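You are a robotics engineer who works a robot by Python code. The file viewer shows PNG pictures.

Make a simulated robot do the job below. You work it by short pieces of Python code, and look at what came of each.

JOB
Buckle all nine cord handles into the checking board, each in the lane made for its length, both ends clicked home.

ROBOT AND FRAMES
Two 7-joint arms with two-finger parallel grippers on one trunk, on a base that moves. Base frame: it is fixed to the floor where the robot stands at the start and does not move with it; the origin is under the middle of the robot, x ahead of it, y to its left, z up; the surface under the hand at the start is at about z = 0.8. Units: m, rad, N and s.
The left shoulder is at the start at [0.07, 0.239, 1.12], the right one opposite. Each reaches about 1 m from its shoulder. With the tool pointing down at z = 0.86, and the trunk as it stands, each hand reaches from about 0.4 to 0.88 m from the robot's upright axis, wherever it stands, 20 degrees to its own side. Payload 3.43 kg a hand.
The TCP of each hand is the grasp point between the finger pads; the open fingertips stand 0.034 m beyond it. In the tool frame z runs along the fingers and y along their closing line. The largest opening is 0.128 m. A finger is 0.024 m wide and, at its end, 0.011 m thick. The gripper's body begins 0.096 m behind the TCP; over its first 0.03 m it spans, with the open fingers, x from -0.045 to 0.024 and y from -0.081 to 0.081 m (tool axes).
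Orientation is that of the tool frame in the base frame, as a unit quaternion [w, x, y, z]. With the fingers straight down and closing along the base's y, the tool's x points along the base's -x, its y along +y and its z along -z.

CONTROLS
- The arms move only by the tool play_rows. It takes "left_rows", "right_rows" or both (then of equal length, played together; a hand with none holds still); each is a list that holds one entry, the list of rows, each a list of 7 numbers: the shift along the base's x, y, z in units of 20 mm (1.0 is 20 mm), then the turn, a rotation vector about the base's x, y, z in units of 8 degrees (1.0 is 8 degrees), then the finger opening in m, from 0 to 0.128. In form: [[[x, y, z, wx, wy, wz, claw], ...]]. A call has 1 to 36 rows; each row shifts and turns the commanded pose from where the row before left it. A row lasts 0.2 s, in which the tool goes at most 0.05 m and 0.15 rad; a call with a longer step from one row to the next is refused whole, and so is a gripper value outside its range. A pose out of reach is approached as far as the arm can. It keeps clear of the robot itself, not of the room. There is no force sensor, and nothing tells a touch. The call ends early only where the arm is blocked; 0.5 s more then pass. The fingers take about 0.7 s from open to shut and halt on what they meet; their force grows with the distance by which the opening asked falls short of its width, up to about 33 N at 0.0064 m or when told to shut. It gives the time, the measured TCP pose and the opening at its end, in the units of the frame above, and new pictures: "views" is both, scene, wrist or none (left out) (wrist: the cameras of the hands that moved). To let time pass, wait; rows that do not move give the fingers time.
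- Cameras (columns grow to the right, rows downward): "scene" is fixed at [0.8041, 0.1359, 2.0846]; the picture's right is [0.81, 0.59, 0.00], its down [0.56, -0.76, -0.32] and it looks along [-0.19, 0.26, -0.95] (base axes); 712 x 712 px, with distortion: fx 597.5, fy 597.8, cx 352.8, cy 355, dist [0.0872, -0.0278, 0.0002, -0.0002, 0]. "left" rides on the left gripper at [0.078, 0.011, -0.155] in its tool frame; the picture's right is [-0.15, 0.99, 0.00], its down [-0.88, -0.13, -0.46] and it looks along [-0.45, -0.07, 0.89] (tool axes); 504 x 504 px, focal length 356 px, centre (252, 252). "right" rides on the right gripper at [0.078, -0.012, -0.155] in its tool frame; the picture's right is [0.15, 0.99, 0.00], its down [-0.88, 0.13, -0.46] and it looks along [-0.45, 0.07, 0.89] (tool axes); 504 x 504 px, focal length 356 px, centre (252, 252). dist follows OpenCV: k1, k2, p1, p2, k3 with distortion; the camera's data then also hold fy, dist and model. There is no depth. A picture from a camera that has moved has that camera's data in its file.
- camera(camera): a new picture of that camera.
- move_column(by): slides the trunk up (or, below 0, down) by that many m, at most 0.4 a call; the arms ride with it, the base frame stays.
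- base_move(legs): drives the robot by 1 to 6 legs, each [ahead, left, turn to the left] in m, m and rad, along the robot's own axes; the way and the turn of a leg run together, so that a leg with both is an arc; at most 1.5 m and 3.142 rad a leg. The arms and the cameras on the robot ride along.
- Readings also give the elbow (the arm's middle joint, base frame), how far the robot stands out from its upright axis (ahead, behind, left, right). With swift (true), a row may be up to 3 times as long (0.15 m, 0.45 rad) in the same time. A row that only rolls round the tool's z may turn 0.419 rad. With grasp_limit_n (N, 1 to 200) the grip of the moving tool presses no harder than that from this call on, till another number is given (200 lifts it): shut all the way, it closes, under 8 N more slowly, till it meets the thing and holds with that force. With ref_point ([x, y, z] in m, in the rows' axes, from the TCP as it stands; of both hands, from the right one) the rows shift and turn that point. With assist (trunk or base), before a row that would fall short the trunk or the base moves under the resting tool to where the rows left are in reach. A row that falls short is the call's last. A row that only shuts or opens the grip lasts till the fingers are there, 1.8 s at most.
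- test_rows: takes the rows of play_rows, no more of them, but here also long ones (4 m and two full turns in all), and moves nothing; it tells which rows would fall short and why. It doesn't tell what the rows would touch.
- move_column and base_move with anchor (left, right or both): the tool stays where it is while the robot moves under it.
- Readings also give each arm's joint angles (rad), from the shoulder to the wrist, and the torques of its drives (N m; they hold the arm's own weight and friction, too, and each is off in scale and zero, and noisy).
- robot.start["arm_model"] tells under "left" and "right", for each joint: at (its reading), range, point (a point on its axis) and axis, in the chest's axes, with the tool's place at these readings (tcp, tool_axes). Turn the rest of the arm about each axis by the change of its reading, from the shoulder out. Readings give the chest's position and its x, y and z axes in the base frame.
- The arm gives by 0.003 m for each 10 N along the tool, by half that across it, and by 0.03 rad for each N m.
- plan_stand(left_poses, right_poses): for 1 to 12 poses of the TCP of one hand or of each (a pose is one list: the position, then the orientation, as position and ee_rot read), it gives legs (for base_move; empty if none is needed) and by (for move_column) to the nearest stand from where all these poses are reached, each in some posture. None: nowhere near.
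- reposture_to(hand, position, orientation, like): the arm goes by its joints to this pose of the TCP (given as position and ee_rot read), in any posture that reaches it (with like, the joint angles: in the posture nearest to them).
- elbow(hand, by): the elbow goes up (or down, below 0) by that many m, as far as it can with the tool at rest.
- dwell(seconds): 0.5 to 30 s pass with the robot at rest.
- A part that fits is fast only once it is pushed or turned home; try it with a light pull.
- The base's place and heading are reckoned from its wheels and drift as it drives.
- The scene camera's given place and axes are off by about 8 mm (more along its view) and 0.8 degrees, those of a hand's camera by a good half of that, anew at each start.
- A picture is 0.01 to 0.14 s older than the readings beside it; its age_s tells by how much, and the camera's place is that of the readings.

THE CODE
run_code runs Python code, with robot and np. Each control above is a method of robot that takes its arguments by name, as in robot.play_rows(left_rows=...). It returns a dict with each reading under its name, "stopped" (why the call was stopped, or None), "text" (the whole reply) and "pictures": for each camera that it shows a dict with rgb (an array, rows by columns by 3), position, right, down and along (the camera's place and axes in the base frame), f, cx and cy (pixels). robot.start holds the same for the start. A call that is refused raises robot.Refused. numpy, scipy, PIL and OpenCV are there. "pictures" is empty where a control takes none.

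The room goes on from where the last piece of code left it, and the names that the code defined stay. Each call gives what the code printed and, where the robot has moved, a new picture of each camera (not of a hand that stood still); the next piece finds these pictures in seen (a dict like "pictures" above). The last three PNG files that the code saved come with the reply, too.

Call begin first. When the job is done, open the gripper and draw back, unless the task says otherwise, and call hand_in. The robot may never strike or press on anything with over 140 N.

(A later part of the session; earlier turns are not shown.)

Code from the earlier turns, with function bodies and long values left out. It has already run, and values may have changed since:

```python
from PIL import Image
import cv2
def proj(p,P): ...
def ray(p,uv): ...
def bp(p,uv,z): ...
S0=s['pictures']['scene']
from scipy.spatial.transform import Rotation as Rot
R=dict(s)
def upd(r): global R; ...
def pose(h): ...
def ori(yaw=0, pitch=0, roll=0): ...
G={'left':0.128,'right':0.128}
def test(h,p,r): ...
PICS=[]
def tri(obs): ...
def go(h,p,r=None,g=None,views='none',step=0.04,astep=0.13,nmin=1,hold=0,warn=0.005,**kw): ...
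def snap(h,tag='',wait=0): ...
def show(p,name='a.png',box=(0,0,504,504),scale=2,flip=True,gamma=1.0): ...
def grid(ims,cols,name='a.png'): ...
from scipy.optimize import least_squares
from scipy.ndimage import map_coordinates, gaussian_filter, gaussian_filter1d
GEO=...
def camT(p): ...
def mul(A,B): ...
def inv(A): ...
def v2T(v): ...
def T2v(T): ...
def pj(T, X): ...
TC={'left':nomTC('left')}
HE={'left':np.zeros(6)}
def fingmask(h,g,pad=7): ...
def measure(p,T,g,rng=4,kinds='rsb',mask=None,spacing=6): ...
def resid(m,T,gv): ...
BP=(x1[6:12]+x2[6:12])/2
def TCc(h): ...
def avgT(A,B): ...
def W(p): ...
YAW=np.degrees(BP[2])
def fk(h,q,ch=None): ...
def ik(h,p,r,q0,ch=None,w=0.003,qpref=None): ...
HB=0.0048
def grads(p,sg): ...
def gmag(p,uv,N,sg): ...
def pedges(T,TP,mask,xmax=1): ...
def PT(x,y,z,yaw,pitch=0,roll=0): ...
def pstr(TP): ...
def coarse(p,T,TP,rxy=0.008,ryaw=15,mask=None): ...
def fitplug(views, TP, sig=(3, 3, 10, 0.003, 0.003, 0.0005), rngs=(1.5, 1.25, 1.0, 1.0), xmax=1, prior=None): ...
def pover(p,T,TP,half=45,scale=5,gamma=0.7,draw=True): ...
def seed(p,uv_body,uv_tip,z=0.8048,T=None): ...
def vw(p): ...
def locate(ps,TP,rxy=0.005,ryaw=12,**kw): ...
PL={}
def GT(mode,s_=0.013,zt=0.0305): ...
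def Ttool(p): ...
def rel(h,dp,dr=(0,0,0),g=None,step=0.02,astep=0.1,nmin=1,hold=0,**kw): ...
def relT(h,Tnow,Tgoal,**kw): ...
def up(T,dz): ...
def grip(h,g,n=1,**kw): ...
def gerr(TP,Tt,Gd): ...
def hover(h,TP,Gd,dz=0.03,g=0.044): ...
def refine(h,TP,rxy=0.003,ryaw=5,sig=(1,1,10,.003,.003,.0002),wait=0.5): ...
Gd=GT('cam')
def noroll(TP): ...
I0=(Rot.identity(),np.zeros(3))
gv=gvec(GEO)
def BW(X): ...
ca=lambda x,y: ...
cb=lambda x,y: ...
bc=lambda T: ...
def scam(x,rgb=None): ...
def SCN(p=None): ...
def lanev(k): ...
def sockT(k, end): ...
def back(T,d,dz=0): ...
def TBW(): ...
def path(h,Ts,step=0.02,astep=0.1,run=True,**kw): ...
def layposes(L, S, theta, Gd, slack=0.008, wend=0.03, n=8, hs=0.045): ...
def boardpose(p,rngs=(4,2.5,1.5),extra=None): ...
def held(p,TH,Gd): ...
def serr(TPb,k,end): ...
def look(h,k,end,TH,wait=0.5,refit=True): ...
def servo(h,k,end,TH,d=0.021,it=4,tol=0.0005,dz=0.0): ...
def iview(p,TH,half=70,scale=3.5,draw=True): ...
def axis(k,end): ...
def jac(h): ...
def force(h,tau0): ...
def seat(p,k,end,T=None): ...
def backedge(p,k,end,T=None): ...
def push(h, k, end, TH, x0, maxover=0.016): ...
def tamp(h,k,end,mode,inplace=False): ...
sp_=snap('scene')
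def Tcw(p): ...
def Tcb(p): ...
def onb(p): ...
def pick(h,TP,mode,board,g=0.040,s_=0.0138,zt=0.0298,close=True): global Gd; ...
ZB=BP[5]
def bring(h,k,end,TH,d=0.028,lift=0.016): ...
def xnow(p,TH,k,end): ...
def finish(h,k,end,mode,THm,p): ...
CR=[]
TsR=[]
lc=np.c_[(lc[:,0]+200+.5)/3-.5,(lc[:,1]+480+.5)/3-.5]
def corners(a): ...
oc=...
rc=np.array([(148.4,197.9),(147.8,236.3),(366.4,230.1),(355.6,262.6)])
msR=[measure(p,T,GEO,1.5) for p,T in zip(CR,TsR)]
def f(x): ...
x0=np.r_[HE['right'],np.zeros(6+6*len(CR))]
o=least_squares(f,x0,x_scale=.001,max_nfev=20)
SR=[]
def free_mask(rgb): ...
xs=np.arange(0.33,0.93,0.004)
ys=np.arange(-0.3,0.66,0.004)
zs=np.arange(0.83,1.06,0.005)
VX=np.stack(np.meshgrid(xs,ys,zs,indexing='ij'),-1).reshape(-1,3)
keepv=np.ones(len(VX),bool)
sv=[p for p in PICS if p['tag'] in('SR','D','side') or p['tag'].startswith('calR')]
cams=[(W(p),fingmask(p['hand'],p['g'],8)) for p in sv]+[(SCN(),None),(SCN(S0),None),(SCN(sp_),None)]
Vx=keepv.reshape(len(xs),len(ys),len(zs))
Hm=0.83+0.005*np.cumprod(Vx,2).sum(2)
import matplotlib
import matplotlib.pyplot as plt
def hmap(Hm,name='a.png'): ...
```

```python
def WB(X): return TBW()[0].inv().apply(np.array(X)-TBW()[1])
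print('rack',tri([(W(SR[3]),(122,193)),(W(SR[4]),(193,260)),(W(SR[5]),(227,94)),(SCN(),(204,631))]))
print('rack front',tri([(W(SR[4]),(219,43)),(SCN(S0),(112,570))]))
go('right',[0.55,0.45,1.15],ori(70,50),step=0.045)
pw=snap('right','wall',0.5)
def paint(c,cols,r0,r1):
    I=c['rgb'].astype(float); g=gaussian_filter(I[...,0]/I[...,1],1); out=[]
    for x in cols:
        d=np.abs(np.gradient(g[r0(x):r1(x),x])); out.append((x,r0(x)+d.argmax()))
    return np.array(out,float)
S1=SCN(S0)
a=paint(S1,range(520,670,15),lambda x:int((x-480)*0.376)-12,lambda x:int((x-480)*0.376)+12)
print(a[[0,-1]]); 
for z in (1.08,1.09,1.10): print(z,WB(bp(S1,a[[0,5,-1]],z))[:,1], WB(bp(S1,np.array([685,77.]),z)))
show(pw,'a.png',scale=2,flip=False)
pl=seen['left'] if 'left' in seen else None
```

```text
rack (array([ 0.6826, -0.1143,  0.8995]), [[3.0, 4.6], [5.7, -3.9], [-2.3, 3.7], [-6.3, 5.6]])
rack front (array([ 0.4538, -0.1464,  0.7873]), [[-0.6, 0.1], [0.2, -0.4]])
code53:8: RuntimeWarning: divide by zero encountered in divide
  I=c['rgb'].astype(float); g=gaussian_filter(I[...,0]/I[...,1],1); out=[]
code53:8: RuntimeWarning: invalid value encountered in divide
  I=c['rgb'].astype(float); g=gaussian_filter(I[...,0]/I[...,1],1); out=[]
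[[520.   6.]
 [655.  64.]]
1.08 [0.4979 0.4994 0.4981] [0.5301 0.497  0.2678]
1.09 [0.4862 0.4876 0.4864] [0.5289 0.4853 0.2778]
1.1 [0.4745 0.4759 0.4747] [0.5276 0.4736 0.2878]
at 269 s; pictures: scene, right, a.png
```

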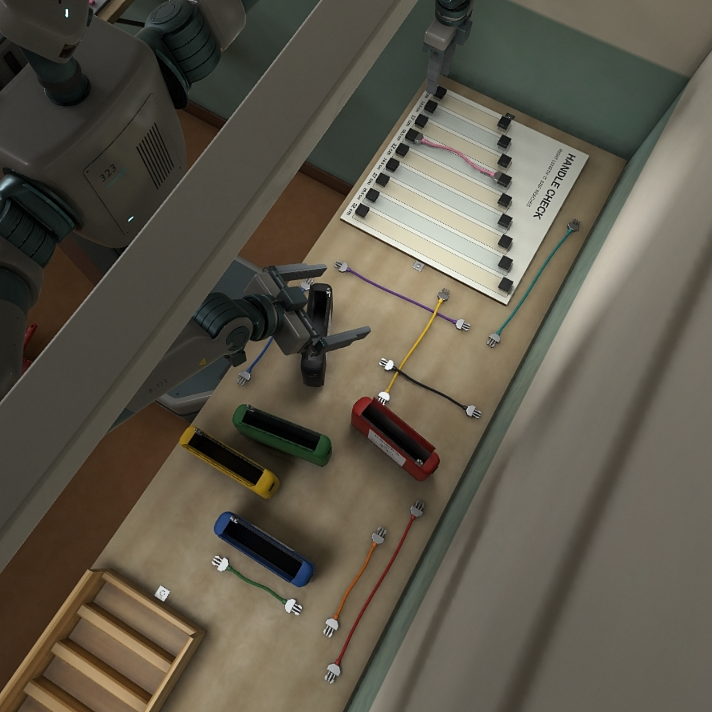

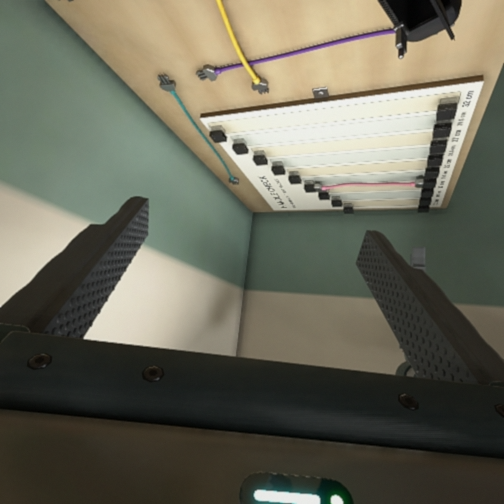

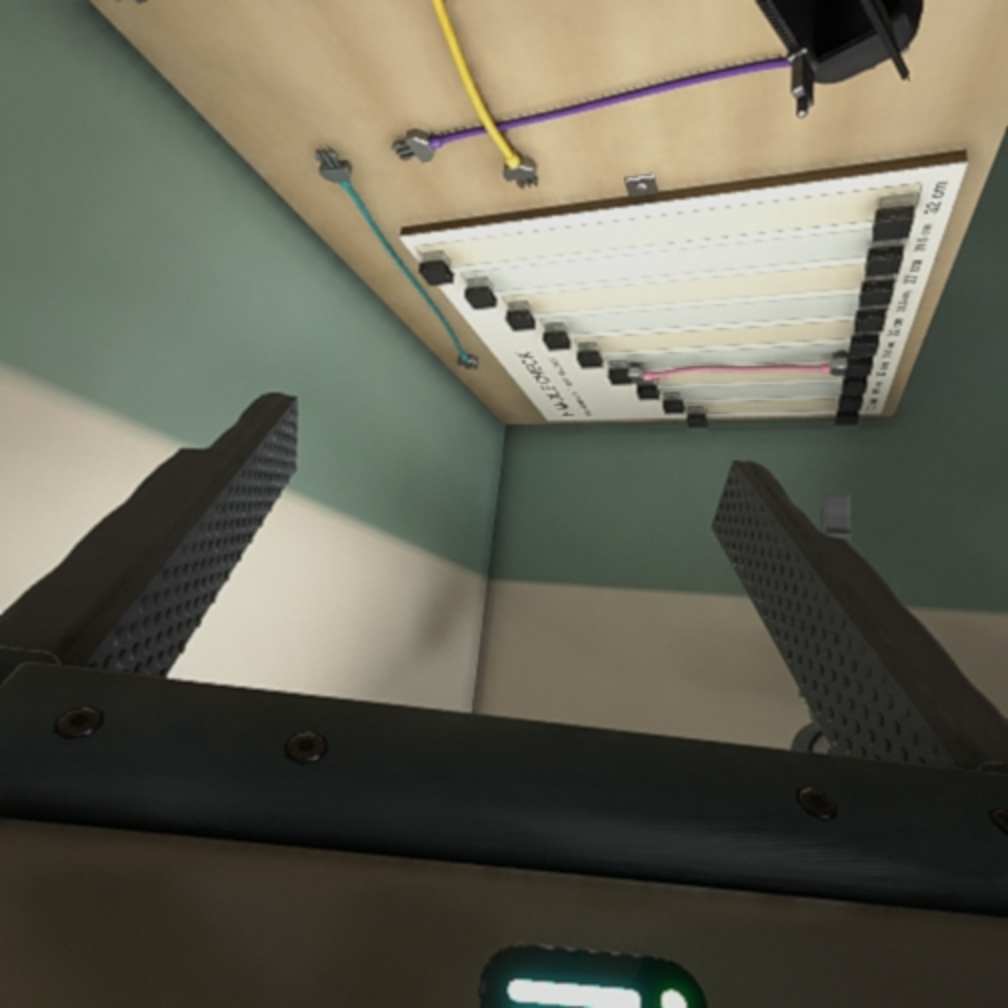

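```python
onb(pw); cw=W(pw)
X,e=tri([(cw,(243.8,288.5)),(S1,(685,77))]); print('paint corner',X,WB(X),e)
b=paint(cw,range(260,360,10),lambda x:280,lambda x:305); b2=paint(cw,range(475,500,6),lambda x:292,lambda x:315)
def onplane(c,uv,ax,val):
    d=TBW()[0].inv().apply(ray(c,uv)); o=WB(c['position']); t=(val-o[ax])/d[...,ax]; return o+t[...,None]*d
for v in (0.50,0.52,0.54,0.56):
    print(v,'scene z',onplane(S1,a[1:],1,v)[:,2].mean()+ZB,'right z',onplane(cw,np.vstack([b,b2]),1,v)[:,2].mean()+ZB)
c1=paint(cw,range(5,80,12),lambda x:int(182+x*0.46)-10,lambda x:int(182+x*0.46)+10); c2=paint(cw,range(160,236,12),lambda x:int(182+x*0.44)-10,lambda x:int(182+x*0.44)+10)
for u in (0.54,0.55,0.56): print(u,onplane(cw,np.vstack([c1,c2]),0,u)[:,2]+ZB)
print('table corner',WB(bp(cw,np.array([252.5,212]),0.8)),WB(bp(S1,np.array([627,158.]),0.8)),WB(bp(S1,np.array([431,70.]),0.8)))
q=[p for p in PICS if p['tag']=='cal3'][0]
pl=snap('left','park'); onb(pl); print(WB(bp(W(pl),np.array([434,29.]),0.8)),WB(bp(W(pl),np.array([414,340.]),0.8)),'skirt',[WB(bp(W(pl),np.array(uv,float),z)) for uv,z in(((310,40),0.1),((310,40),0.08),((299,40),0.0))])
```

```text
paint corner [0.8123 1.3452 1.0495] [0.5367 0.5298 0.2372] [[1.0, 0.5], [0.7, 1.5]]
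0.5 scene z 1.0790007990798878 right z 1.0533902340815762
0.52 scene z 1.0619344344259694 right z 1.0506209022828301
0.54 scene z 1.044868069772051 right z 1.0478515704840843
0.56 scene z 1.0278017051181327 right z 1.0450822386853384
0.54 [1.0488 1.0473 1.0492 1.0489 1.0485 1.0494 1.049  1.0476 1.0469 1.0482 1.0475 1.0467 1.0457 1.0474]
0.55 [1.0455 1.0439 1.0459 1.0455 1.0451 1.0461 1.0456 1.0442 1.0435 1.0449 1.0441 1.0433 1.0423 1.044 ]
0.56 [1.0421 1.0405 1.0426 1.0422 1.0418 1.0427 1.0423 1.0409 1.0402 1.0416 1.0408 1.0399 1.0389 1.0407]
table corner [ 0.5354  0.5134 -0.0122] [ 0.5338  0.5194 -0.0122] [-0.0207  0.5123 -0.0122]
[-0.0191  0.5128 -0.0122] [ 0.3253  0.516  -0.0122] skirt [array([-0.0502,  0.5221, -0.7122]), array([-0.0508,  0.5254, -0.7322]), array([-0.0581,  0.508 , -0.8122])]
at 269 s; pictures: none, as the robot has not moved
```

```python
CASES={'blue':(0.682,0.065,5,-1),'yellow':(0.522,0.148,5.5,-1),'green':(0.571,0.255,12,-1),'red':(0.757,0.385,-3.5,1),'black':(0.494,0.471,-58,-1)}
OFF=I0   # survey frame -> present odometry frame
def boxes():
    B=[]
    for n,(x,y,a,f) in CASES.items():
        T=PT(x,y,0,a); B.append((n,T,np.array([-.106,-.026,.8]),np.array([.106,.026,.94])))
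        B.append((n+'flap',T,np.array([-.09,min(-.022,f*.04),.8]),np.array([.09,max(.022,f*.04),.972])))
    B.append(('rack',PT(0.69,-0.112,0,YAW),np.array([-.26,-.5,.8]),np.array([.02,0,.92])))
    return B
def handpts(h,g):
    P=[]
    def box(x0,x1,y0,y1,z0,z1,st=0.012):
        a=lambda p,q:np.linspace(p,q,max(2,int(abs(q-p)/st)+1))
        P.append(np.stack(np.meshgrid(a(x0,x1),a(y0,y1),a(z0,z1)),-1).reshape(-1,3))
    for sg in(-1,1): box(-.012,.012,sg*g/2,sg*(g/2+.011),0.01,.034); box(-.014,.014,sg*g/2,sg*(g/2+.024),-.096,0.01)
    box(-.024,.024,-.081,.081,-.126,-.096); box(-.045,-.024,-.03,.03,-.14,-.096); box(-.026,.026,-.065,.065,-.15,-.126); box(-.042,.042,-.042,.042,-.2,-.15)
    y=0.011 if h=='left' else -0.011; box(.04,.105,y-.02,y+.02,-.2,-.145)
    return np.vstack(P)
def sdf(P,rad=0):
    Q=OFF[0].inv().apply(P-OFF[1]); out={}
    for n,T,lo,hi in boxes():
        q=T[0].inv().apply(Q-T[1]); d=np.maximum(lo-q,q-hi); out[n]=(np.linalg.norm(np.maximum(d,0),axis=1)+np.minimum(d.max(1),0)-rad).min()
    b=WB(P); out['backwall']=(0.537-b[:,0]-rad).min(); out['leftwall']=(0.531-b[:,1]-rad).min()
    return out
def clear(h,Ts,g=None,arm=True,q0=None,quiet=False):
    g=G[h] if g is None else g; HPt=handpts(h,g); best={}; p0,r0=pose(h); q=np.array(R[h+'_joint angles'] if q0 is None else q0); worst=0
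    if q0 is not None: r0,p0=Ts[0]
    for r1,p1 in Ts:
        n=max(1,int(np.linalg.norm(p1-p0)/0.015),int((r1*r0.inv()).magnitude()/0.1)); dr=(r1*r0.inv()).as_rotvec()
        for i,t in enumerate(np.arange(1,n+1)/n):
            p=p0+(p1-p0)*t; r=Rot.from_rotvec(dr*t)*r0; ds=[sdf(r.apply(HPt)+p),sdf((r.apply([0,0,-.236])+p)[None],0.055)]
            if arm and (i%4==0 or i==n-1):
                q,e=ik(h,p,r,q); worst=max(worst,e); pts=fk(h,q)[1]; f=np.linspace(0,1,8)[:,None]
                ds.append({k+'(arm)':v for k,v in sdf(np.vstack([pts[1]+f*(pts[3]-pts[1]),pts[3]+f*(pts[5]-pts[3])]),0.065).items()})
            for d in ds:
                for k_,v in d.items(): best[k_]=min(best.get(k_,9),v)
        p0,r0=p1,r1
    o=sorted(best.items(),key=lambda kv:kv[1])[:3]
    if not quiet: print('clear',[(k_,round(v*1000)) for k_,v in o],'ikerr',round(worst,4))
    return o[0][1]
def safe(h,Ts,step=0.02,astep=0.1,margin=0.008,g=None,**kw):
    if g is not None: G[h]=g
    c=clear(h,Ts); t=path(h,Ts,run=False)
    if c<margin or not t.startswith('every'): print('NOT MOVED',c,t); return False
    r=path(h,Ts,step,astep,**kw)
    return not r.get('stopped')
for nm,ps,a,b in [('greenN',[SR[3],SR[5],SR[4]],(227,157),(225,139)),('orangeL',[SR[2],SR[3]],(235,230),(248,233)),('redL',[SR[2],SR[1]],(284,260),(297,262)),('blueR',[SR[0]],(207,48),(188,45)),('yellowR',[SR[1]],(330,201),(314,200))]:
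    PL[nm],inf=locate(ps,seed(ps[0],a,b),sig=(1,1,10,.003,.003,.0007)); print(nm,pstr(PL[nm]),inf,WB(PL[nm][1]))
def tiltgrip(TP,mode,pitch=0,roll=0,s_=0.004,clr=0.0012,g=0.026):
    # tool pose over the plug's body, leaning by pitch (about the closing axis) and roll; lowest finger corner clr above the surface
    TP=PT(*TP[1],TP[0].as_euler('ZYX',degrees=True)[0])
    r=mul(TP,inv(GT(mode)))[0]*Rot.from_euler('yx',[-pitch,roll],degrees=True)
    C=np.array([[x,y,.034] for x in(-.012,.012) for y in(-g/2-.009,g/2+.009)]); c=r.apply(C)
    wt=np.clip(0.5+pitch/30,0,1); ref=r.apply([0.006*(2*wt-1),0,.034])
    p=TP[0].apply([-s_,0,0])+TP[1]-ref; p[2]=TP[1][2]-HB+clr-c[:,2].min()
    return (r,p)
for pit in (25,35,42):
    Tg=tiltgrip(PL['greenN'],'cam',pit); print(pit,Tg[1],Tg[0].apply([0,0,1]))
    clear('right',[up(Tg,0.25),Tg],0.044,q0=R['right_joint angles'])
```

```text
greenN [619.9 -12.4 803.4] ypr [-172.6    0.8   -0.1] (743, 0.24) [ 0.1985 -0.799  -0.0089]
orangeL [844.8 216.4 804.6] ypr [96.  -0.2 -1.2] (424, 0.17) [ 0.4468 -0.5959 -0.0077]
redL [877.8 306.3 804.8] ypr [93.7 -0.1 -1.2] (427, 0.2) [ 0.4894 -0.5101 -0.0075]
blueR [408.1 308.9 804.8] ypr [-84.1  -0.4   0.1] (236, 0.25) [ 0.0227 -0.4567 -0.0074]
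yellowR [683.4 455.  804.7] ypr [-82.1  -0.2  -0. ] (249, 0.19) [ 0.3122 -0.3412 -0.0075]
25 [ 0.615  -0.013   0.8356] [ 0.4191  0.0541 -0.9063]
clear [('blueflap', -15), ('blue', -7), ('rack', 24)] ikerr 0.0
35 [ 0.6094 -0.0138  0.8345] [ 0.5689  0.0734 -0.8192]
clear [('blueflap', -15), ('blue', -1), ('rack', 24)] ikerr 0.0
42 [ 0.6058 -0.0142  0.833 ] [ 0.6636  0.0856 -0.7431]
clear [('blueflap', -14), ('blue', 0), ('rack', 23)] ikerr 0.0
at 269 s; pictures: none, as the robot has not moved
```

```python
def alongT(T,d): return (T[0],T[1]-T[0].apply([0,0,d]))
for pit in (35,40,45):
    Tg=tiltgrip(PL['greenN'],'cam',pit); print(pit,Tg[1])
    clear('right',[Tg],0.038,q0=R['right_joint angles'])
    clear('right',[up(alongT(Tg,0.11),0.2),alongT(Tg,0.11),Tg],0.038,q0=R['right_joint angles'])
def drawboxes(c,im,scale=1):
    for n,T,lo,hi in boxes():
        P=np.array([[x,y,z] for x in(lo[0],hi[0]) for y in(lo[1],hi[1]) for z in(lo[2],hi[2])]); P=OFF[0].apply(T[0].apply(P)+T[1])+OFF[1]
        if ((P-c['position'])@c['along']).min()<0.03: continue
        uv=(proj(c,P)*scale).astype(int)
        for a,b in((0,1),(2,3),(4,5),(6,7),(1,3),(5,7),(1,5),(3,7),(0,2),(4,6),(0,4),(2,6)): cv2.line(im,tuple(uv[a].tolist()),tuple(uv[b].tolist()),(255,0,255) if 'flap' in n else (0,255,255),1)
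    return im
grid([drawboxes(W(p),p['rgb'].copy()) for p in (SR[1],SR[3],SR[5])],3)
```

```text
35 [ 0.6094 -0.0138  0.8345]
clear [('blueflap', -12), ('blue', 2), ('rack', 24)] ikerr 0.0001
clear [('blueflap', -12), ('blue', 2), ('rack', 24)] ikerr 0.0
40 [ 0.6068 -0.0141  0.8335]
clear [('blueflap', -11), ('blue', 3), ('rack', 23)] ikerr 0.0002
clear [('blueflap', -11), ('blue', 3), ('rack', 23)] ikerr 0.0
45 [ 0.6043 -0.0144  0.8323]
clear [('blueflap', -11), ('blue', 3), ('rack', 23)] ikerr 0.0002
clear [('blueflap', -11), ('blue', 3), ('rack', 23)] ikerr 0.0001
at 269 s; pictures: a.png
```

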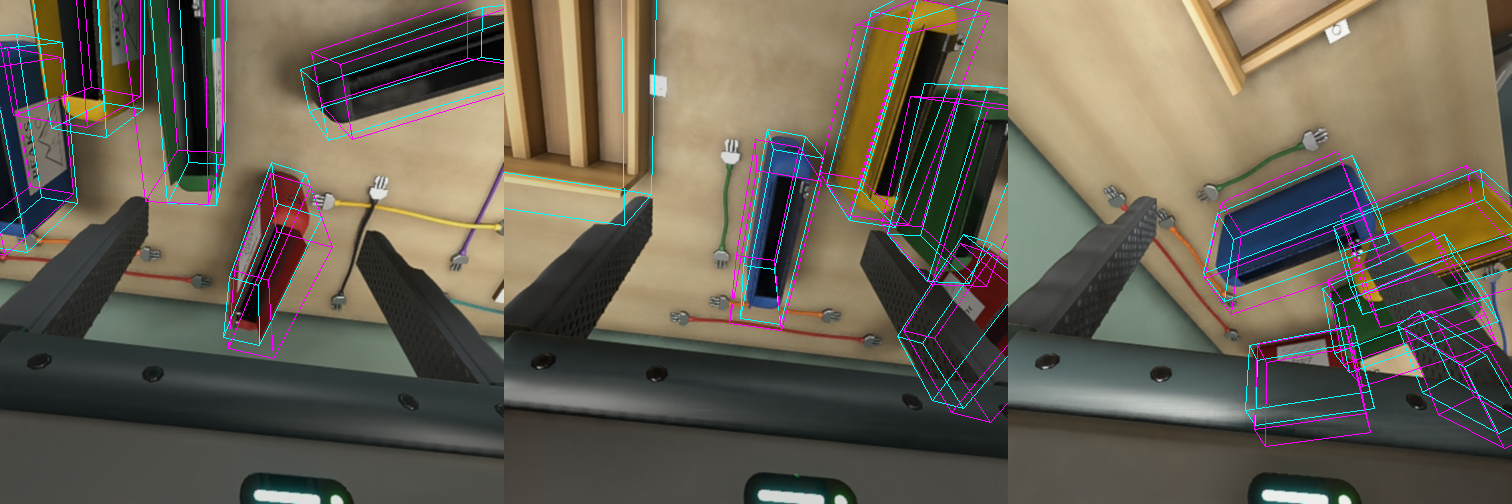

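```python
def boxes():
    B=[]
    for n,(x,y,a,f) in CASES.items():
        T=PT(x,y,0,a); B.append((n,T,np.array([-.106,-.026,.8]),np.array([.106,.026,.94])))
        B.append((n+'flap',T,np.array([-.09,min(-.022,f*.04),.915]),np.array([.09,max(.022,f*.04),.972])))
    B.append(('rack',PT(0.69,-0.112,0,YAW),np.array([-.26,-.5,.8]),np.array([.02,0,.92])))
    return B
h='right'
def greengrip(TP):
    TQ=PT(TP[1][0],TP[1][1]-0.003,0.8048,TP[0].as_euler('ZYX',degrees=True)[0]+3); return tiltgrip(TQ,'cam',40,s_=0.003)
Tg=greengrip(PL['greenN'])
G[h]=0.038
Ts=[(ori(YAW,30),np.array([0.55,0.2,1.15])),up(alongT(Tg,0.11),0.2),alongT(Tg,0.11),alongT(Tg,0.045)]
clear(h,Ts+[Tg])
if safe(h,Ts,step=0.035,g=0.038):
    p,TP,inf=refine(h,PT(*PL['greenN'][1][:2],0.8048,-172.6),0.005); print(pstr(TP),inf,R['right_elbow'],R['right_joint angles'])
    grid([pover(p,Tcw(p),TP,60,3)],1)
```

```text
clear [('blue', 6), ('rack', 15), ('blueflap', 25)] ikerr 0.0001
clear [('blue', 8), ('rack', 16), ('blueflap', 35)] ikerr 0.0001
[621.1 -11.8 804.8] ypr [-172.7    1.4   -0.3] (230, 0.23) [0.1649, -0.2121, 1.191] [1.871, 1.538, -2.334, 2.047, 0.798, -0.588, 0.85]
at 276 s; pictures: scene, right, a.png
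```

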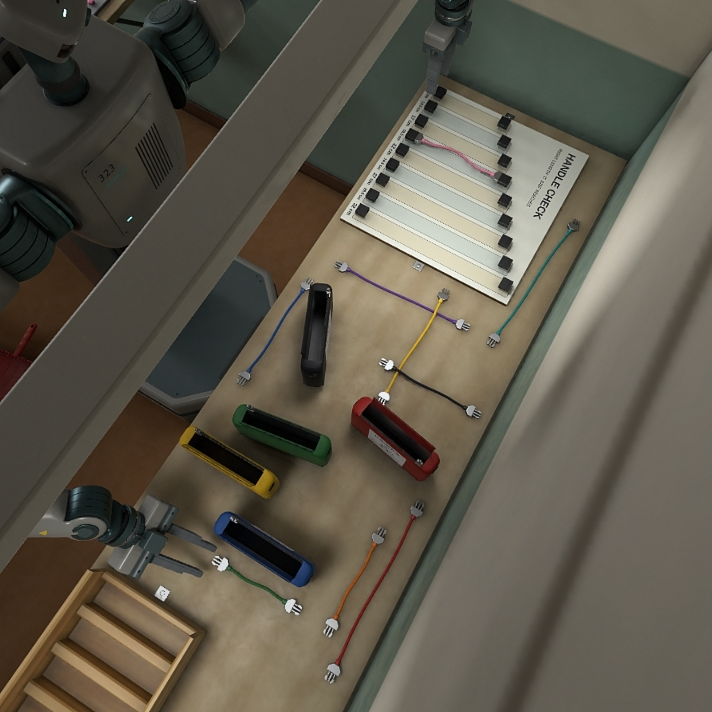

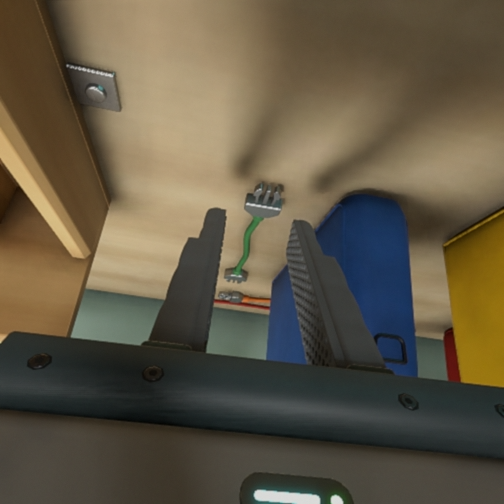

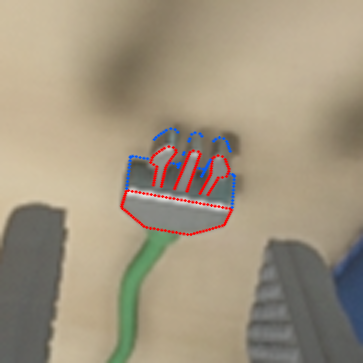

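```python
TP,inf=fitplug([vw(p),vw(SR[3]),vw(SR[5])],TP,sig=(1,1,10,.003,.003,.002)); print(pstr(TP),inf)
Tg=greengrip(TP); Tg=(Tg[0],Tg[1]+[0,0,TP[1][2]-0.8048])
relT(h,Ttool(p),alongT(Tg,0.015),step=0.008)
p,TP,inf=refine(h,TP); print(pstr(TP),inf); ims=[pover(p,Tcw(p),TP,60,3)]
Tg=greengrip(TP); Tg=(Tg[0],Tg[1]+[0,0,TP[1][2]-0.8048])
relT(h,Ttool(p),Tg,step=0.005)
p=snap(h,'',0.5); ims+=[pover(p,Tcw(p),TP,60,3)]; print(Ttool(p)[1]-Tg[1])
print(grip(h,0.0))
p=snap(h,'',0.5); ims+=[pover(p,Tcw(p),TP,60,3,draw=False)]
rel(h,-Tg[0].apply([0,0,0.04]),step=0.01)
grid(ims,3)
```

```text
[619.8 -12.2 805.2] ypr [-173.4    2.4   -0.7] (735, 0.25)
[620.1 -12.8 805.3] ypr [-173.5    1.7   -1.2] (220, 0.21)
[ 0.0007 -0.0001 -0.0009]
0.0249
at 283 s; pictures: scene, right, a.png
```

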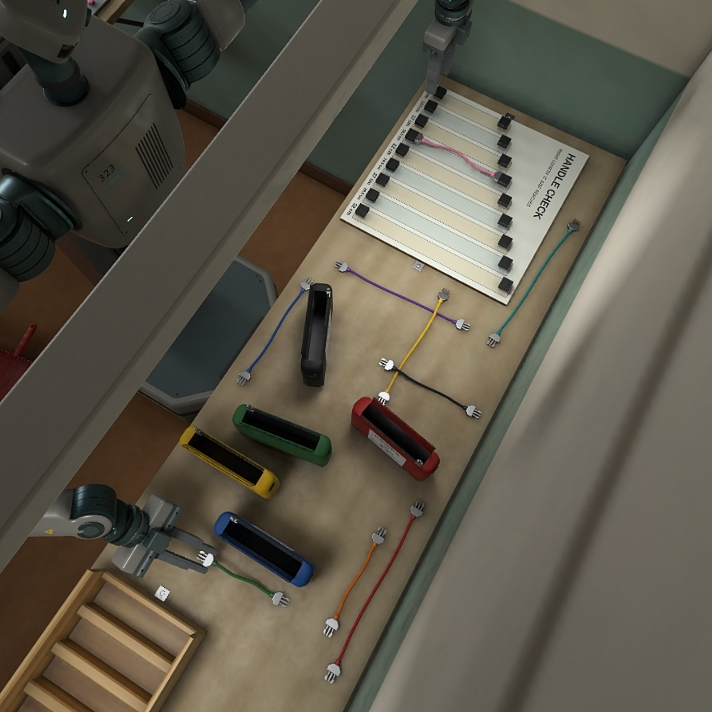

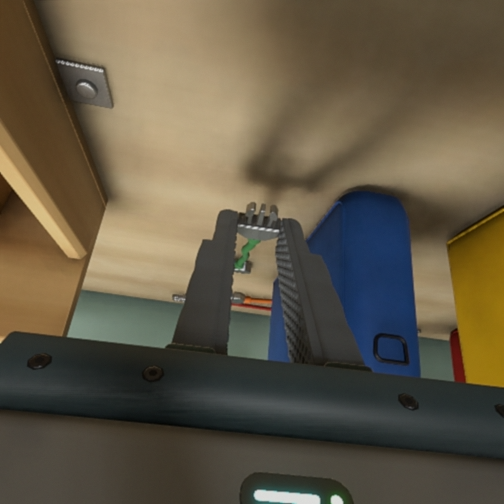

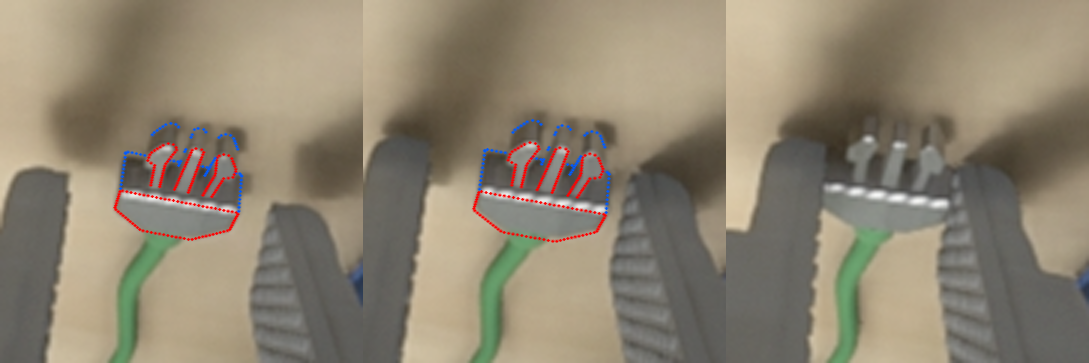

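```python
THg=mul(inv(Tg),PT(TP[1][0],TP[1][1]-0.003,TP[1][2],TP[0].as_euler('ZYX',degrees=True)[0]+3)); print(pstr(THg))
r0=pose(h)[1]
safe(h,[(r0,np.array([0.575,-0.018,0.90])),(r0,np.array([0.575,-0.018,1.19]))],step=0.02)
for S,th in (((0.18,0.03),70),((0.13,0.03),60),((0.15,0.03),85)):
    LP,A=layposes(0.12,S,th,THg,slack=0.004,wend=0.0075)
    Ts=[(LP[0][0],np.array([0.55,0.62,1.19])),(LP[0][0],LP[0][1]*[1,1,0]+[0,0,1.12])]+LP
    print(S,th,A,LP[0][1],LP[-1][1]); clear(h,Ts); print(path(h,Ts,run=False))
```

```text
[ 8.5  0.  32.3] ypr [  0.  40. 180.]
clear [('blueflap', 12), ('blue', 22), ('rack', 28)] ikerr 0.0
(0.18, 0.03) 70 [0.2419 0.2001] [0.5358 0.9076 1.0254] [0.5084 0.7962 0.8499]
clear [('black', 18), ('blackflap(arm)', 20), ('blackflap', 32)] ikerr 0.0
every row is in reach
(0.13, 0.03) 60 [0.2205 0.1868] [0.5027 0.8965 1.0254] [0.4564 0.7915 0.8499]
clear [('blackflap(arm)', 27), ('black', 43), ('black(arm)', 54)] ikerr 0.0
every row is in reach
(0.15, 0.03) 85 [0.1658 0.2103] [0.4798 0.9072 1.0254] [0.4822 0.7925 0.8499]
clear [('blackflap(arm)', 19), ('black', 20), ('blackflap', 28)] ikerr 0.0
every row is in reach
at 288 s; pictures: scene, right
```

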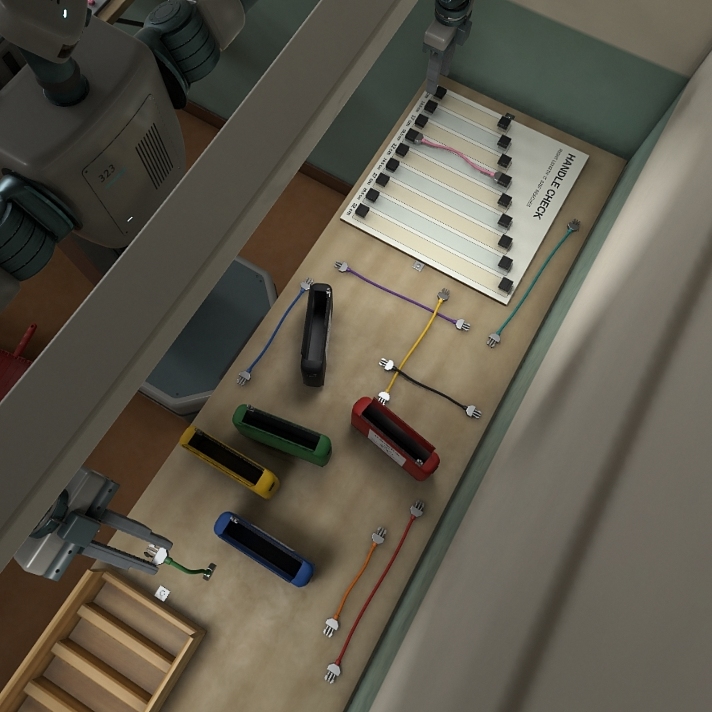

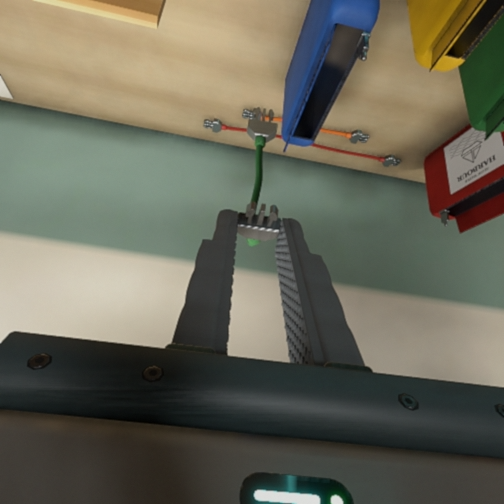

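```python
THl=(Rot.from_euler('y',-10,degrees=True)*THg[0],THg[1]); print(pstr(THl))
LP,A=layposes(0.12,(0.13,0.06),55,THl,slack=0.004,wend=0.0105)
Ts=[(LP[0][0],np.array([0.55,0.62,1.19])),(LP[0][0],LP[0][1]*[1,1,0]+[0,0,1.12]),LP[0]]
print(A); c=clear(h,Ts+LP)
if c>0.03 and safe(h,Ts,step=0.03):
    upd(robot.dwell(seconds=1.5))
    if safe(h,LP[1:],step=0.012):
        p=snap(h,'',0.5); print(pose(h)[0],R['right_elbow'])
        grip(h,0.042); rel(h,[0,0,0.07],step=0.015)
```

```text
[ 8.5  0.  32.3] ypr [  0.  30. 180.]
[0.2338 0.2083]
clear [('blackflap(arm)', 46), ('black(arm)', 74), ('black', 102)] ikerr 0.0454
clear [('blackflap', 183), ('greenflap', 183), ('blackflap(arm)', 183)] ikerr 0.0454
NOT MOVED 0.18252449593084097 right hand would fall short: row 9, 10 (row 9: joint 2 at its end (1 is at the shoulder); short by 0.044 m and 0.0 rad; no clear posture reaches the last pose from here; it does with the base 0.071 m ahead and 0.071 to the left; it does with the tool turned by [0.244, 0.052, 0.087] rad about the base axes; with assist the robot looks for a place from which the rows are in reach)
at 288 s; pictures: scene
```

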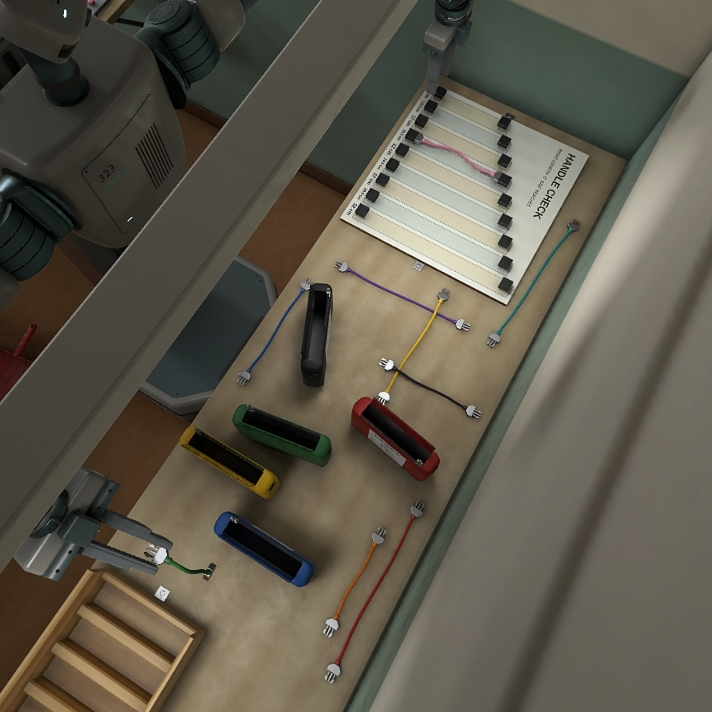

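```python
LPa,A=layposes(0.12,(0.13,0.032),60,THg,slack=0.004,wend=0.0105); LPb,A=layposes(0.12,(0.13,0.032),60,THl,slack=0.004,wend=0.0105)
n=len(LPa); LP=[]
for i,(a,b) in enumerate(zip(LPa,LPb)):
    t=np.clip((i-3)/(n-4),0,1); LP.append((Rot.from_rotvec(t*(b[0]*a[0].inv()).as_rotvec())*a[0],a[1]+t*(b[1]-a[1])))
Ts=[(LP[0][0],np.array([0.55,0.62,1.19])),(LP[0][0],LP[0][1]*[1,1,0]+[0,0,1.12]),LP[0]]
c=clear(h,Ts+LP)
if c>0.025 and safe(h,Ts,step=0.03):
    upd(robot.dwell(seconds=1.5))
    if safe(h,LP[1:],step=0.012,margin=0.02):
        p=snap(h,'',0.5); print(pose(h)[0],R['right_elbow'])
        grip(h,0.042); rel(h,[0,0,0.07],step=0.015)
```

```text
clear [('blackflap(arm)', 65), ('black', 66), ('blackflap', 74)] ikerr 0.0
clear [('yellowflap', 184), ('blueflap', 184), ('greenflap', 184)] ikerr 0.0
clear [('black', 66), ('blackflap(arm)', 69), ('blackflap', 74)] ikerr 0.0
[0.4544 0.7989 0.8571] [0.4694, 0.3836, 1.1885]
at 305 s; pictures: scene, right
```

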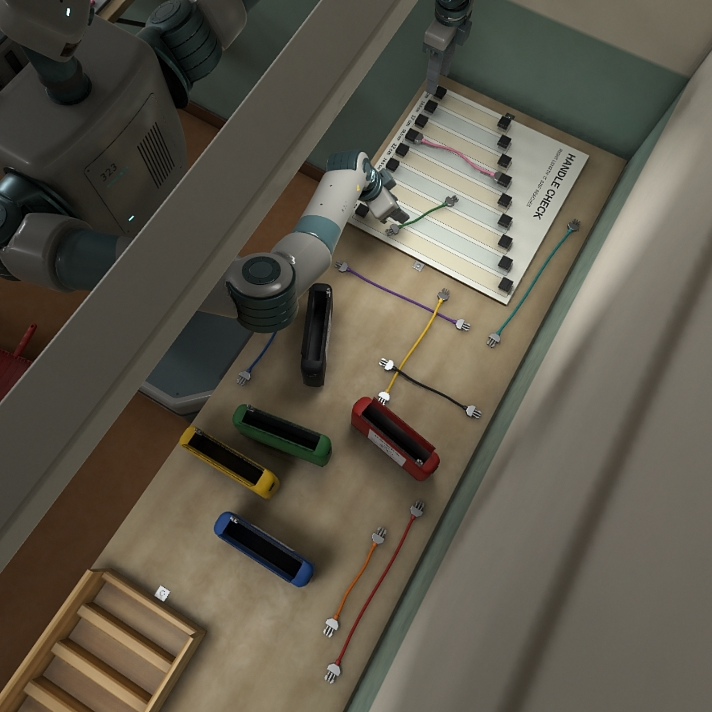

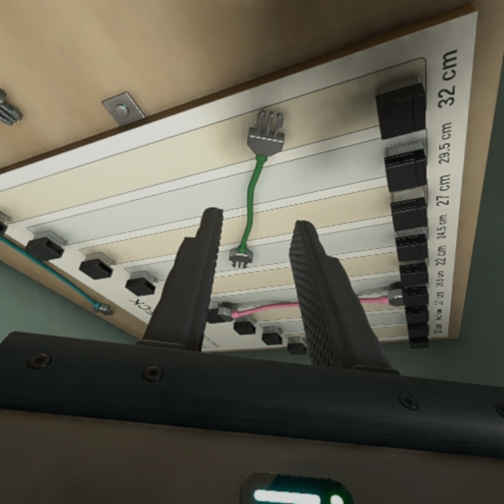

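```python
pr=snap('right','lay'); onb(pr)
TP,inf=locate([pr],seed(pr,(266,143),(268,113),ZB+HB),sig=(1,1,10,.003,.003,.0002)); print(pstr(TP),inf)
def flat(TP,z): return PT(TP[1][0],TP[1][1],z,TP[0].as_euler('ZYX',degrees=True)[0])
r0,p0=pose('right')[::-1]
safe('right',[(r0,p0*[1,1,0]+[0,0,1.13]),(ori(60,30),np.array([0.50,0.25,1.15]))],step=0.04)
h='left'; TP=flat(TP,ZB+HB); Tg=mul(TP,inv(GT('cam')))
if safe(h,[up(Tg,0.1)],step=0.04,g=0.04):
    TH,ims=pick(h,TP,'cam',True); grid(ims,3)
```

```text
[459.7 806.3 817.1] ypr [-116.     1.9    0.1] (236, 0.25)
clear [('blackflap', 102), ('black', 108), ('greenflap', 141)] ikerr 0.0
clear [('leftwall(arm)', 83), ('leftwall', 128), ('blackflap', 204)] ikerr 0.0
pick [459.7 806.3 817. ] ypr [-114.9    0.     0. ] [-0.01  0.44  0.43] [-0.1 -0.1 -0.3] (270, 0.14)
held 0.0247 (array([-0.1 , -0.13,  0.43]), array([ 0.1, -0.1, -0.1])) (236, 0.2)
at 318 s; pictures: scene, right, left, a.png
```

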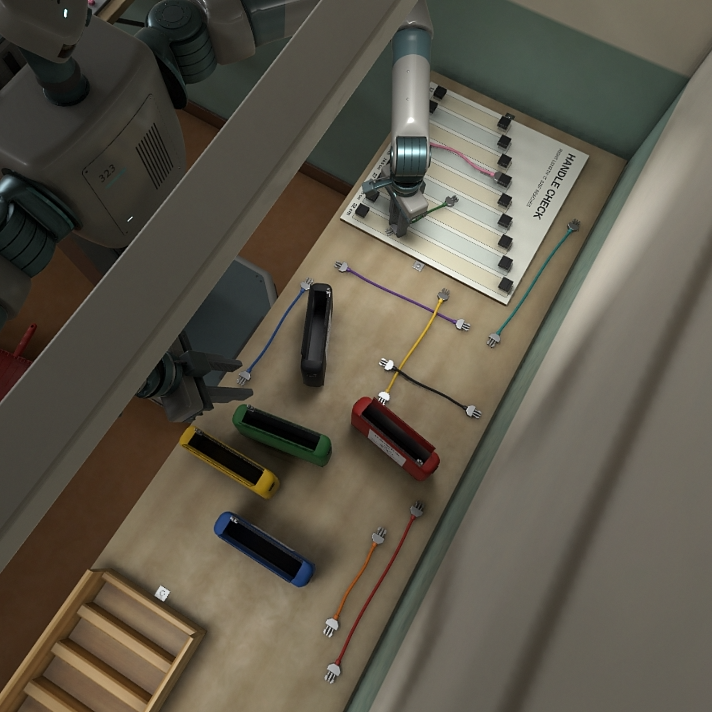

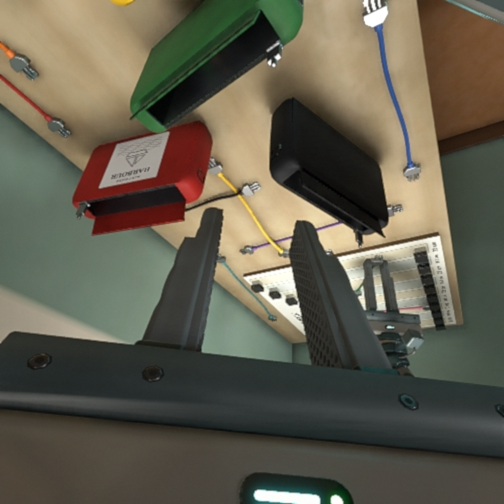

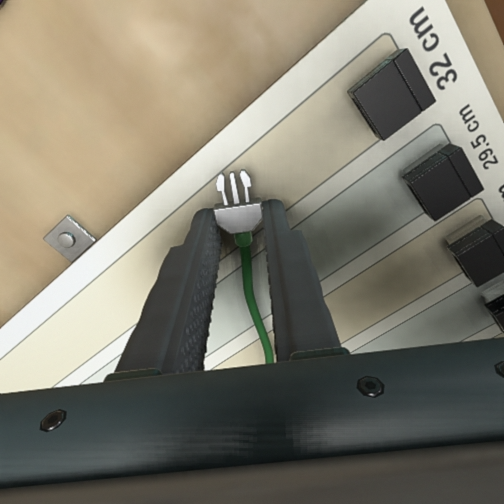

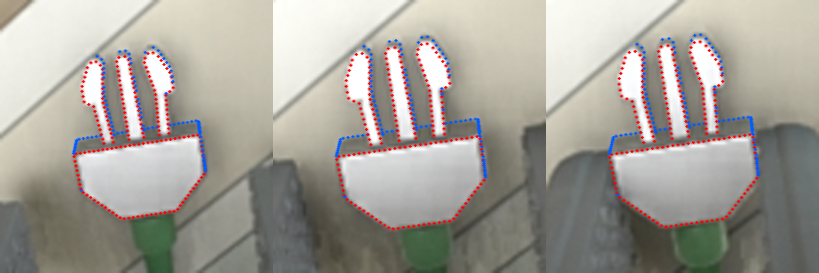

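```python
def first_end(h,k,L,theta,TH,dv=0.0,du=0.03,lift=None,margin=0.010,via=[]):
    LP,A=layposes(L,(GEO['un']+du,lanev(k)+dv),theta,Gd); p0,r0=pose(h)
    Tg=mul(TBW(),mul(back(sockT(k,'n'),0.025),inv(TH)))
    if lift is None:
        d=-r0.apply([1,0,0]); d[2]=0; lift=[(r0,p0+[0,0,0.04]),(r0,(p0+d*0.3*L)*[1,1,0]+[0,0,LP[0][1][2]])]
    Ts1=lift+via+[LP[0]]; Ts2=LP[1:]+[up(Tg,0.008),Tg]
    print('A',A); c=clear(h,Ts1+Ts2); t=path(h,Ts1+Ts2,run=False)
    if c<margin or not t.startswith('every'): print('NOT MOVED',t); return None
    if path(h,Ts1,0.02,0.08).get('stopped'): return None
    upd(robot.dwell(seconds=2.0))
    if path(h,Ts2,0.014,0.08).get('stopped'): return None
    return servo(h,k,'n',TH)
res=first_end(h,1,0.12,-31,TH,dv=-0.006,du=0.028)
if res: p,Tt,THm=res; grid([iview(p,THm,60,3)],1); print(R['left_elbow'])
```

```text
A [0.2344 0.3375]
clear [('leftwall', 16), ('leftwall(arm)', 32), ('black', 167)] ikerr 0.0
shoulder [-27.37   0.03   0.34] tip [-10.37   0.24   0.5 ] ypr [ 0.7 -0.5  0.4] | inhand [13.4 -0.2 30.2] (416, 0.94, [0.3, -0.1, 0.3]) (227, 0.22)
shoulder [-19.86  -0.2    0.4 ] tip [-2.86 -0.27  0.47] ypr [-0.2 -0.2 -0.1] | inhand [13.3 -0.2 30.2] (402, 0.87, [0.3, -0.2, 0.5]) (228, 0.24)
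[0.0558, 1.1155, 1.1915]
at 335 s; pictures: scene, left, a.png
```

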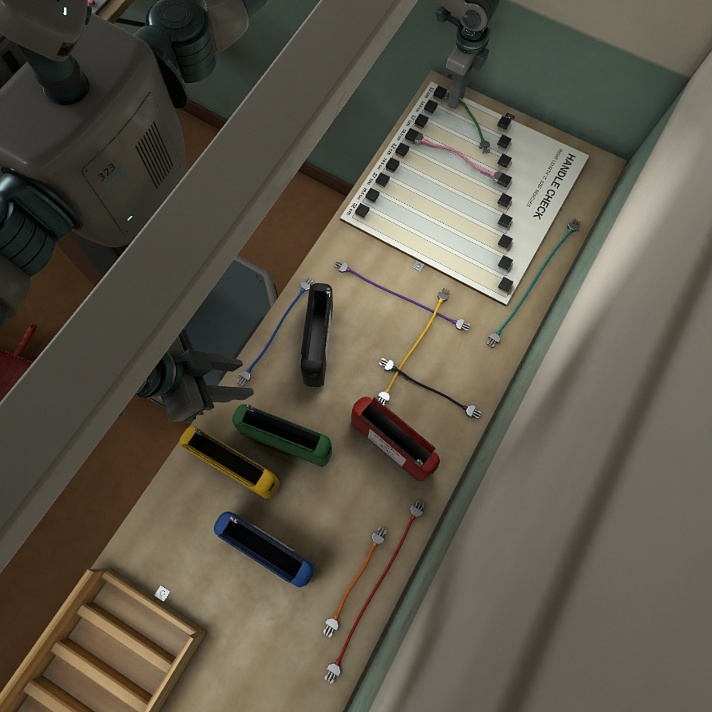

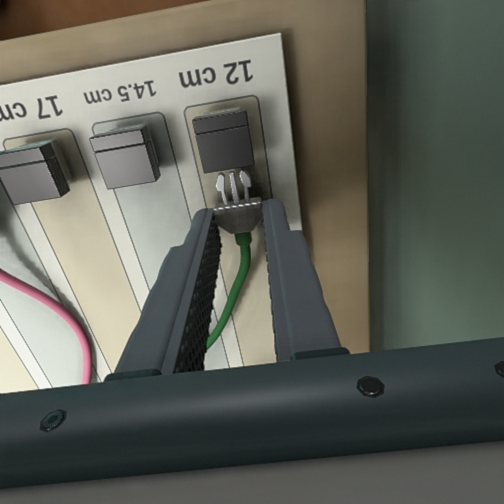

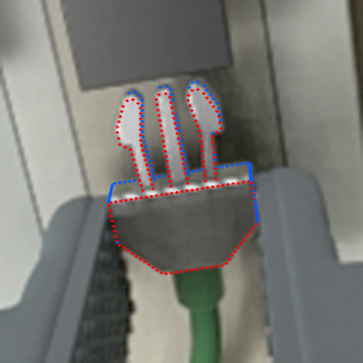

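```python
def wide(p,TP,rxy=0.022,ryaw=30):
    T=Tcw(p); mask=vw(p)[2]; best=(-1,)
    for dy in np.arange(-ryaw,ryaw+.1,4):
        TQ=(Rot.from_euler('z',dy,degrees=True)*TP[0],TP[1]); idx,uv,N,w=pedges(T,TQ,None)
        g=np.arange(-rxy,rxy+1e-6,0.0007); O=np.array([[a,b,0] for a in g for b in g]); du=pj(T,TQ[1]+O)-pj(T,TQ[1])
        Q=uv[None,::2]+du[:,None]; ii=np.clip(Q.astype(int),0,503)
        sc=(np.minimum(gmag(p,Q,N[None,::2],0.8),0.05)*(mask[ii[...,1],ii[...,0]]==0)*w[::2]).sum(1)/w[::2].sum(); j=sc.argmax()
        if sc[j]>best[0]: best=(sc[j],(TQ[0],TQ[1]+O[j]))
    return best[1]
def view_free(h,k,L,theta,z=None,g=0.075):
    d=np.array([np.cos(np.radians(theta)),np.sin(np.radians(theta))]); S_=np.array([GEO['un'],lanev(k)])+d*(L+0.043)
    TP=mul(TBW(),PT(*S_,HB if z is None else z-ZB,theta)); Tg=mul(TP,inv(GT('away')))
    Tv=(Tg[0],Tg[1]+[0,0,0.06]+Tg[0].apply([-0.005,0,0]))
    if not safe(h,[Tv],step=0.03,g=g): return None,None
    p=onb(snap(h,'f',0.5)); TP=wide(p,TP); TP,inf=locate([p],TP,0.002,5,sig=(2,2,10,.003,.003,.0002)); print('free',pstr(mul(inv(TBW()),TP)),inf)
    return p,TP
ok,ims=finish(h,1,'n','cam',THm,p)
if ok:
    p,TP=view_free(h,1,0.12,-34); ims.append(cv2.resize(pover(p,Tcw(p),TP,45,4),(360,380)))
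grid(ims,3)
```

```text
push -11:-12.8/3N 2:-5.3/13N 5:-3.5/14N 7:0.6/11N 8:0.6/11N
back edge -16.5
tamp [-14.3   0.7  -5.4] back edge -15.9
clear [('leftwall', 24), ('leftwall(arm)', 41), ('backwall', 289)] ikerr 0.0
free [200.9 366.2   4.8] ypr [-13.2  -0.2  -0.5] (116, 0.37)
at 355 s; pictures: scene, left, a.png
```

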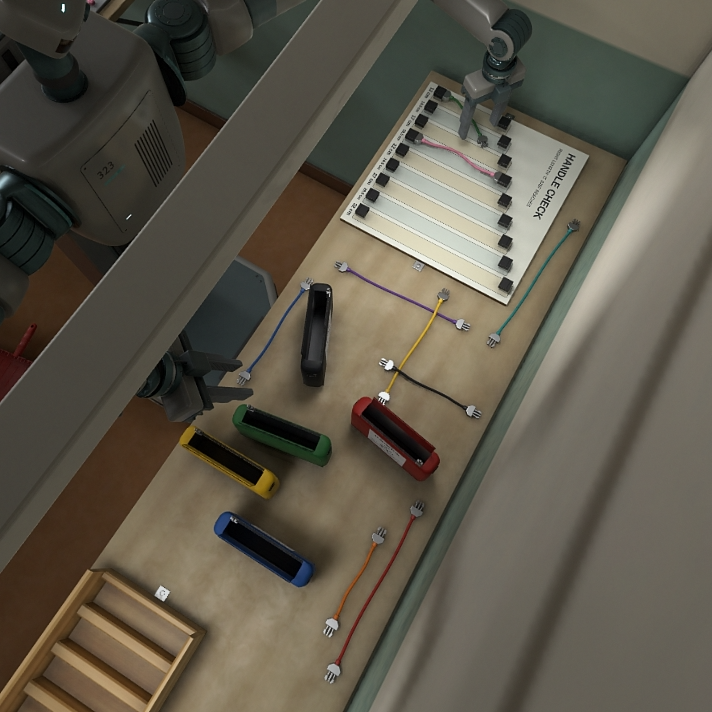

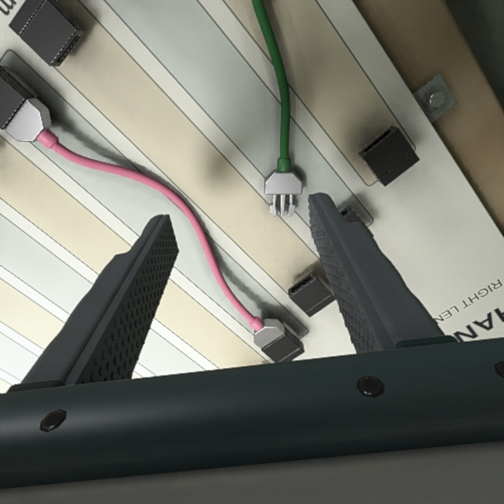

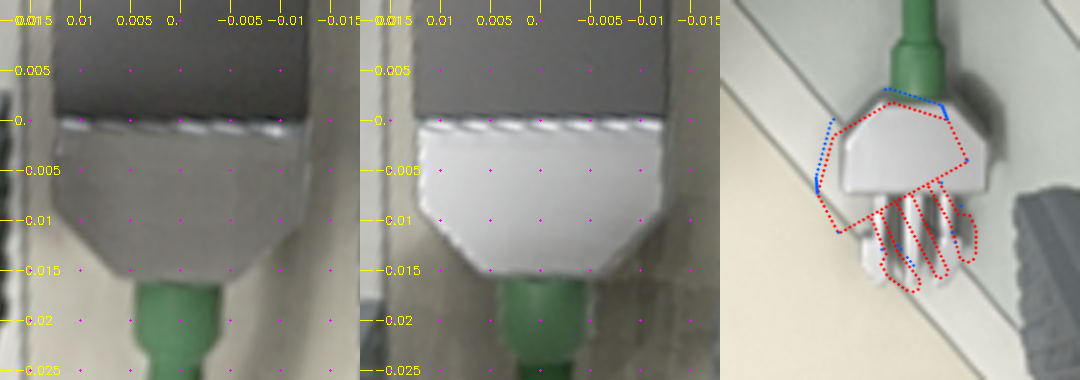

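```python
def second_end(h,k,TP,z=None,pitch=0):
    TP=PT(TP[1][0],TP[1][1],ZB+HB if z is None else z,TP[0].as_euler('ZYX',degrees=True)[0],pitch)
    Tg=mul(TP,inv(GT('away')))
    if clear(h,[up(Tg,0.03),Tg],0.04)<0.01: print('NOT MOVED'); return None,[]
    TH,ims=pick(h,TP,'away',True)
    if TH is None: return None,ims
    e,ea=gerr(TH,I0,Gd)
    if abs(R[h+'_opening']-0.025)>0.001 or np.abs(e).max()>1.5 or np.abs(ea).max()>3: print('odd grip'); return None,ims
    Tg=mul(TBW(),mul(back(sockT(k,'f'),0.028),inv(TH)))
    if clear(h,[Tg])<0.01: print('NOT MOVED'); return None,ims
    bring(h,k,'f',TH); res=servo(h,k,'f',TH)
    return res,ims+[iview(res[0],res[2],45,3)]
TP,inf=locate([p],seed(p,(283,183),(284,214),ZB+HB),sig=(2,2,10,.003,.003,.0002)); print(pstr(mul(inv(TBW()),TP)),inf)
res,ims=second_end(h,1,TP); grid(ims,4)
```

```text
[201.7 368.3   4.8] ypr [-41.6  -0.1   2.3] (253, 0.19)
clear [('leftwall', 61), ('leftwall(arm)', 89), ('backwall', 273)] ikerr 0.0
pick [ 496.7 1148.5  817. ] ypr [-35.6   0.    0. ] [ 0.08 -0.14 -0.44] [-0.3  0.  -0.5] (220, 0.25)
held 0.0247 (array([ 0.1 , -0.12, -0.41]), array([-0.4,  0.7, -0.1])) (191, 0.26)
clear [('leftwall', 14), ('leftwall(arm)', 29), ('backwall', 281)] ikerr 0.0
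shoulder [-27.4    0.37  -0.49] tip [-10.41   0.07  -0.21] ypr [-1.  -1.  -0.1] | inhand [-13.7  -0.2  29.3] (272, 0.99, [0.0, 1.6, 0.6]) (171, 0.3)
shoulder [-20.38  -0.76  -0.94] tip [-3.38 -0.96 -0.86] ypr [-0.7 -0.3  0. ] | inhand [-13.9   0.1  29.3] (270, 0.97, [-0.4, 0.8, 0.3]) (165, 0.35)
shoulder [-20.72   0.47   0.47] tip [-3.72  0.68  0.41] ypr [ 0.7  0.2 -0. ] | inhand [-13.7  -0.   29.3] (271, 0.99, [-0.1, 0.1, 0.3]) (166, 0.36)
shoulder [-21.14   0.56   0.62] tip [-4.14  0.38  0.59] ypr [-0.6  0.1 -0.1] | inhand [-13.9   0.1  29.3] (276, 0.96, [0.8, 1.0, 0.2]) (161, 0.33)
shoulder [-20.86  -0.01  -0.28] tip [-3.86 -0.03 -0.2 ] ypr [-0.1 -0.2  0.1] | inhand [-13.9   0.1  29.3] (272, 0.97, [-0.2, 0.8, -0.0]) (167, 0.34)
at 370 s; pictures: scene, left, a.png
```

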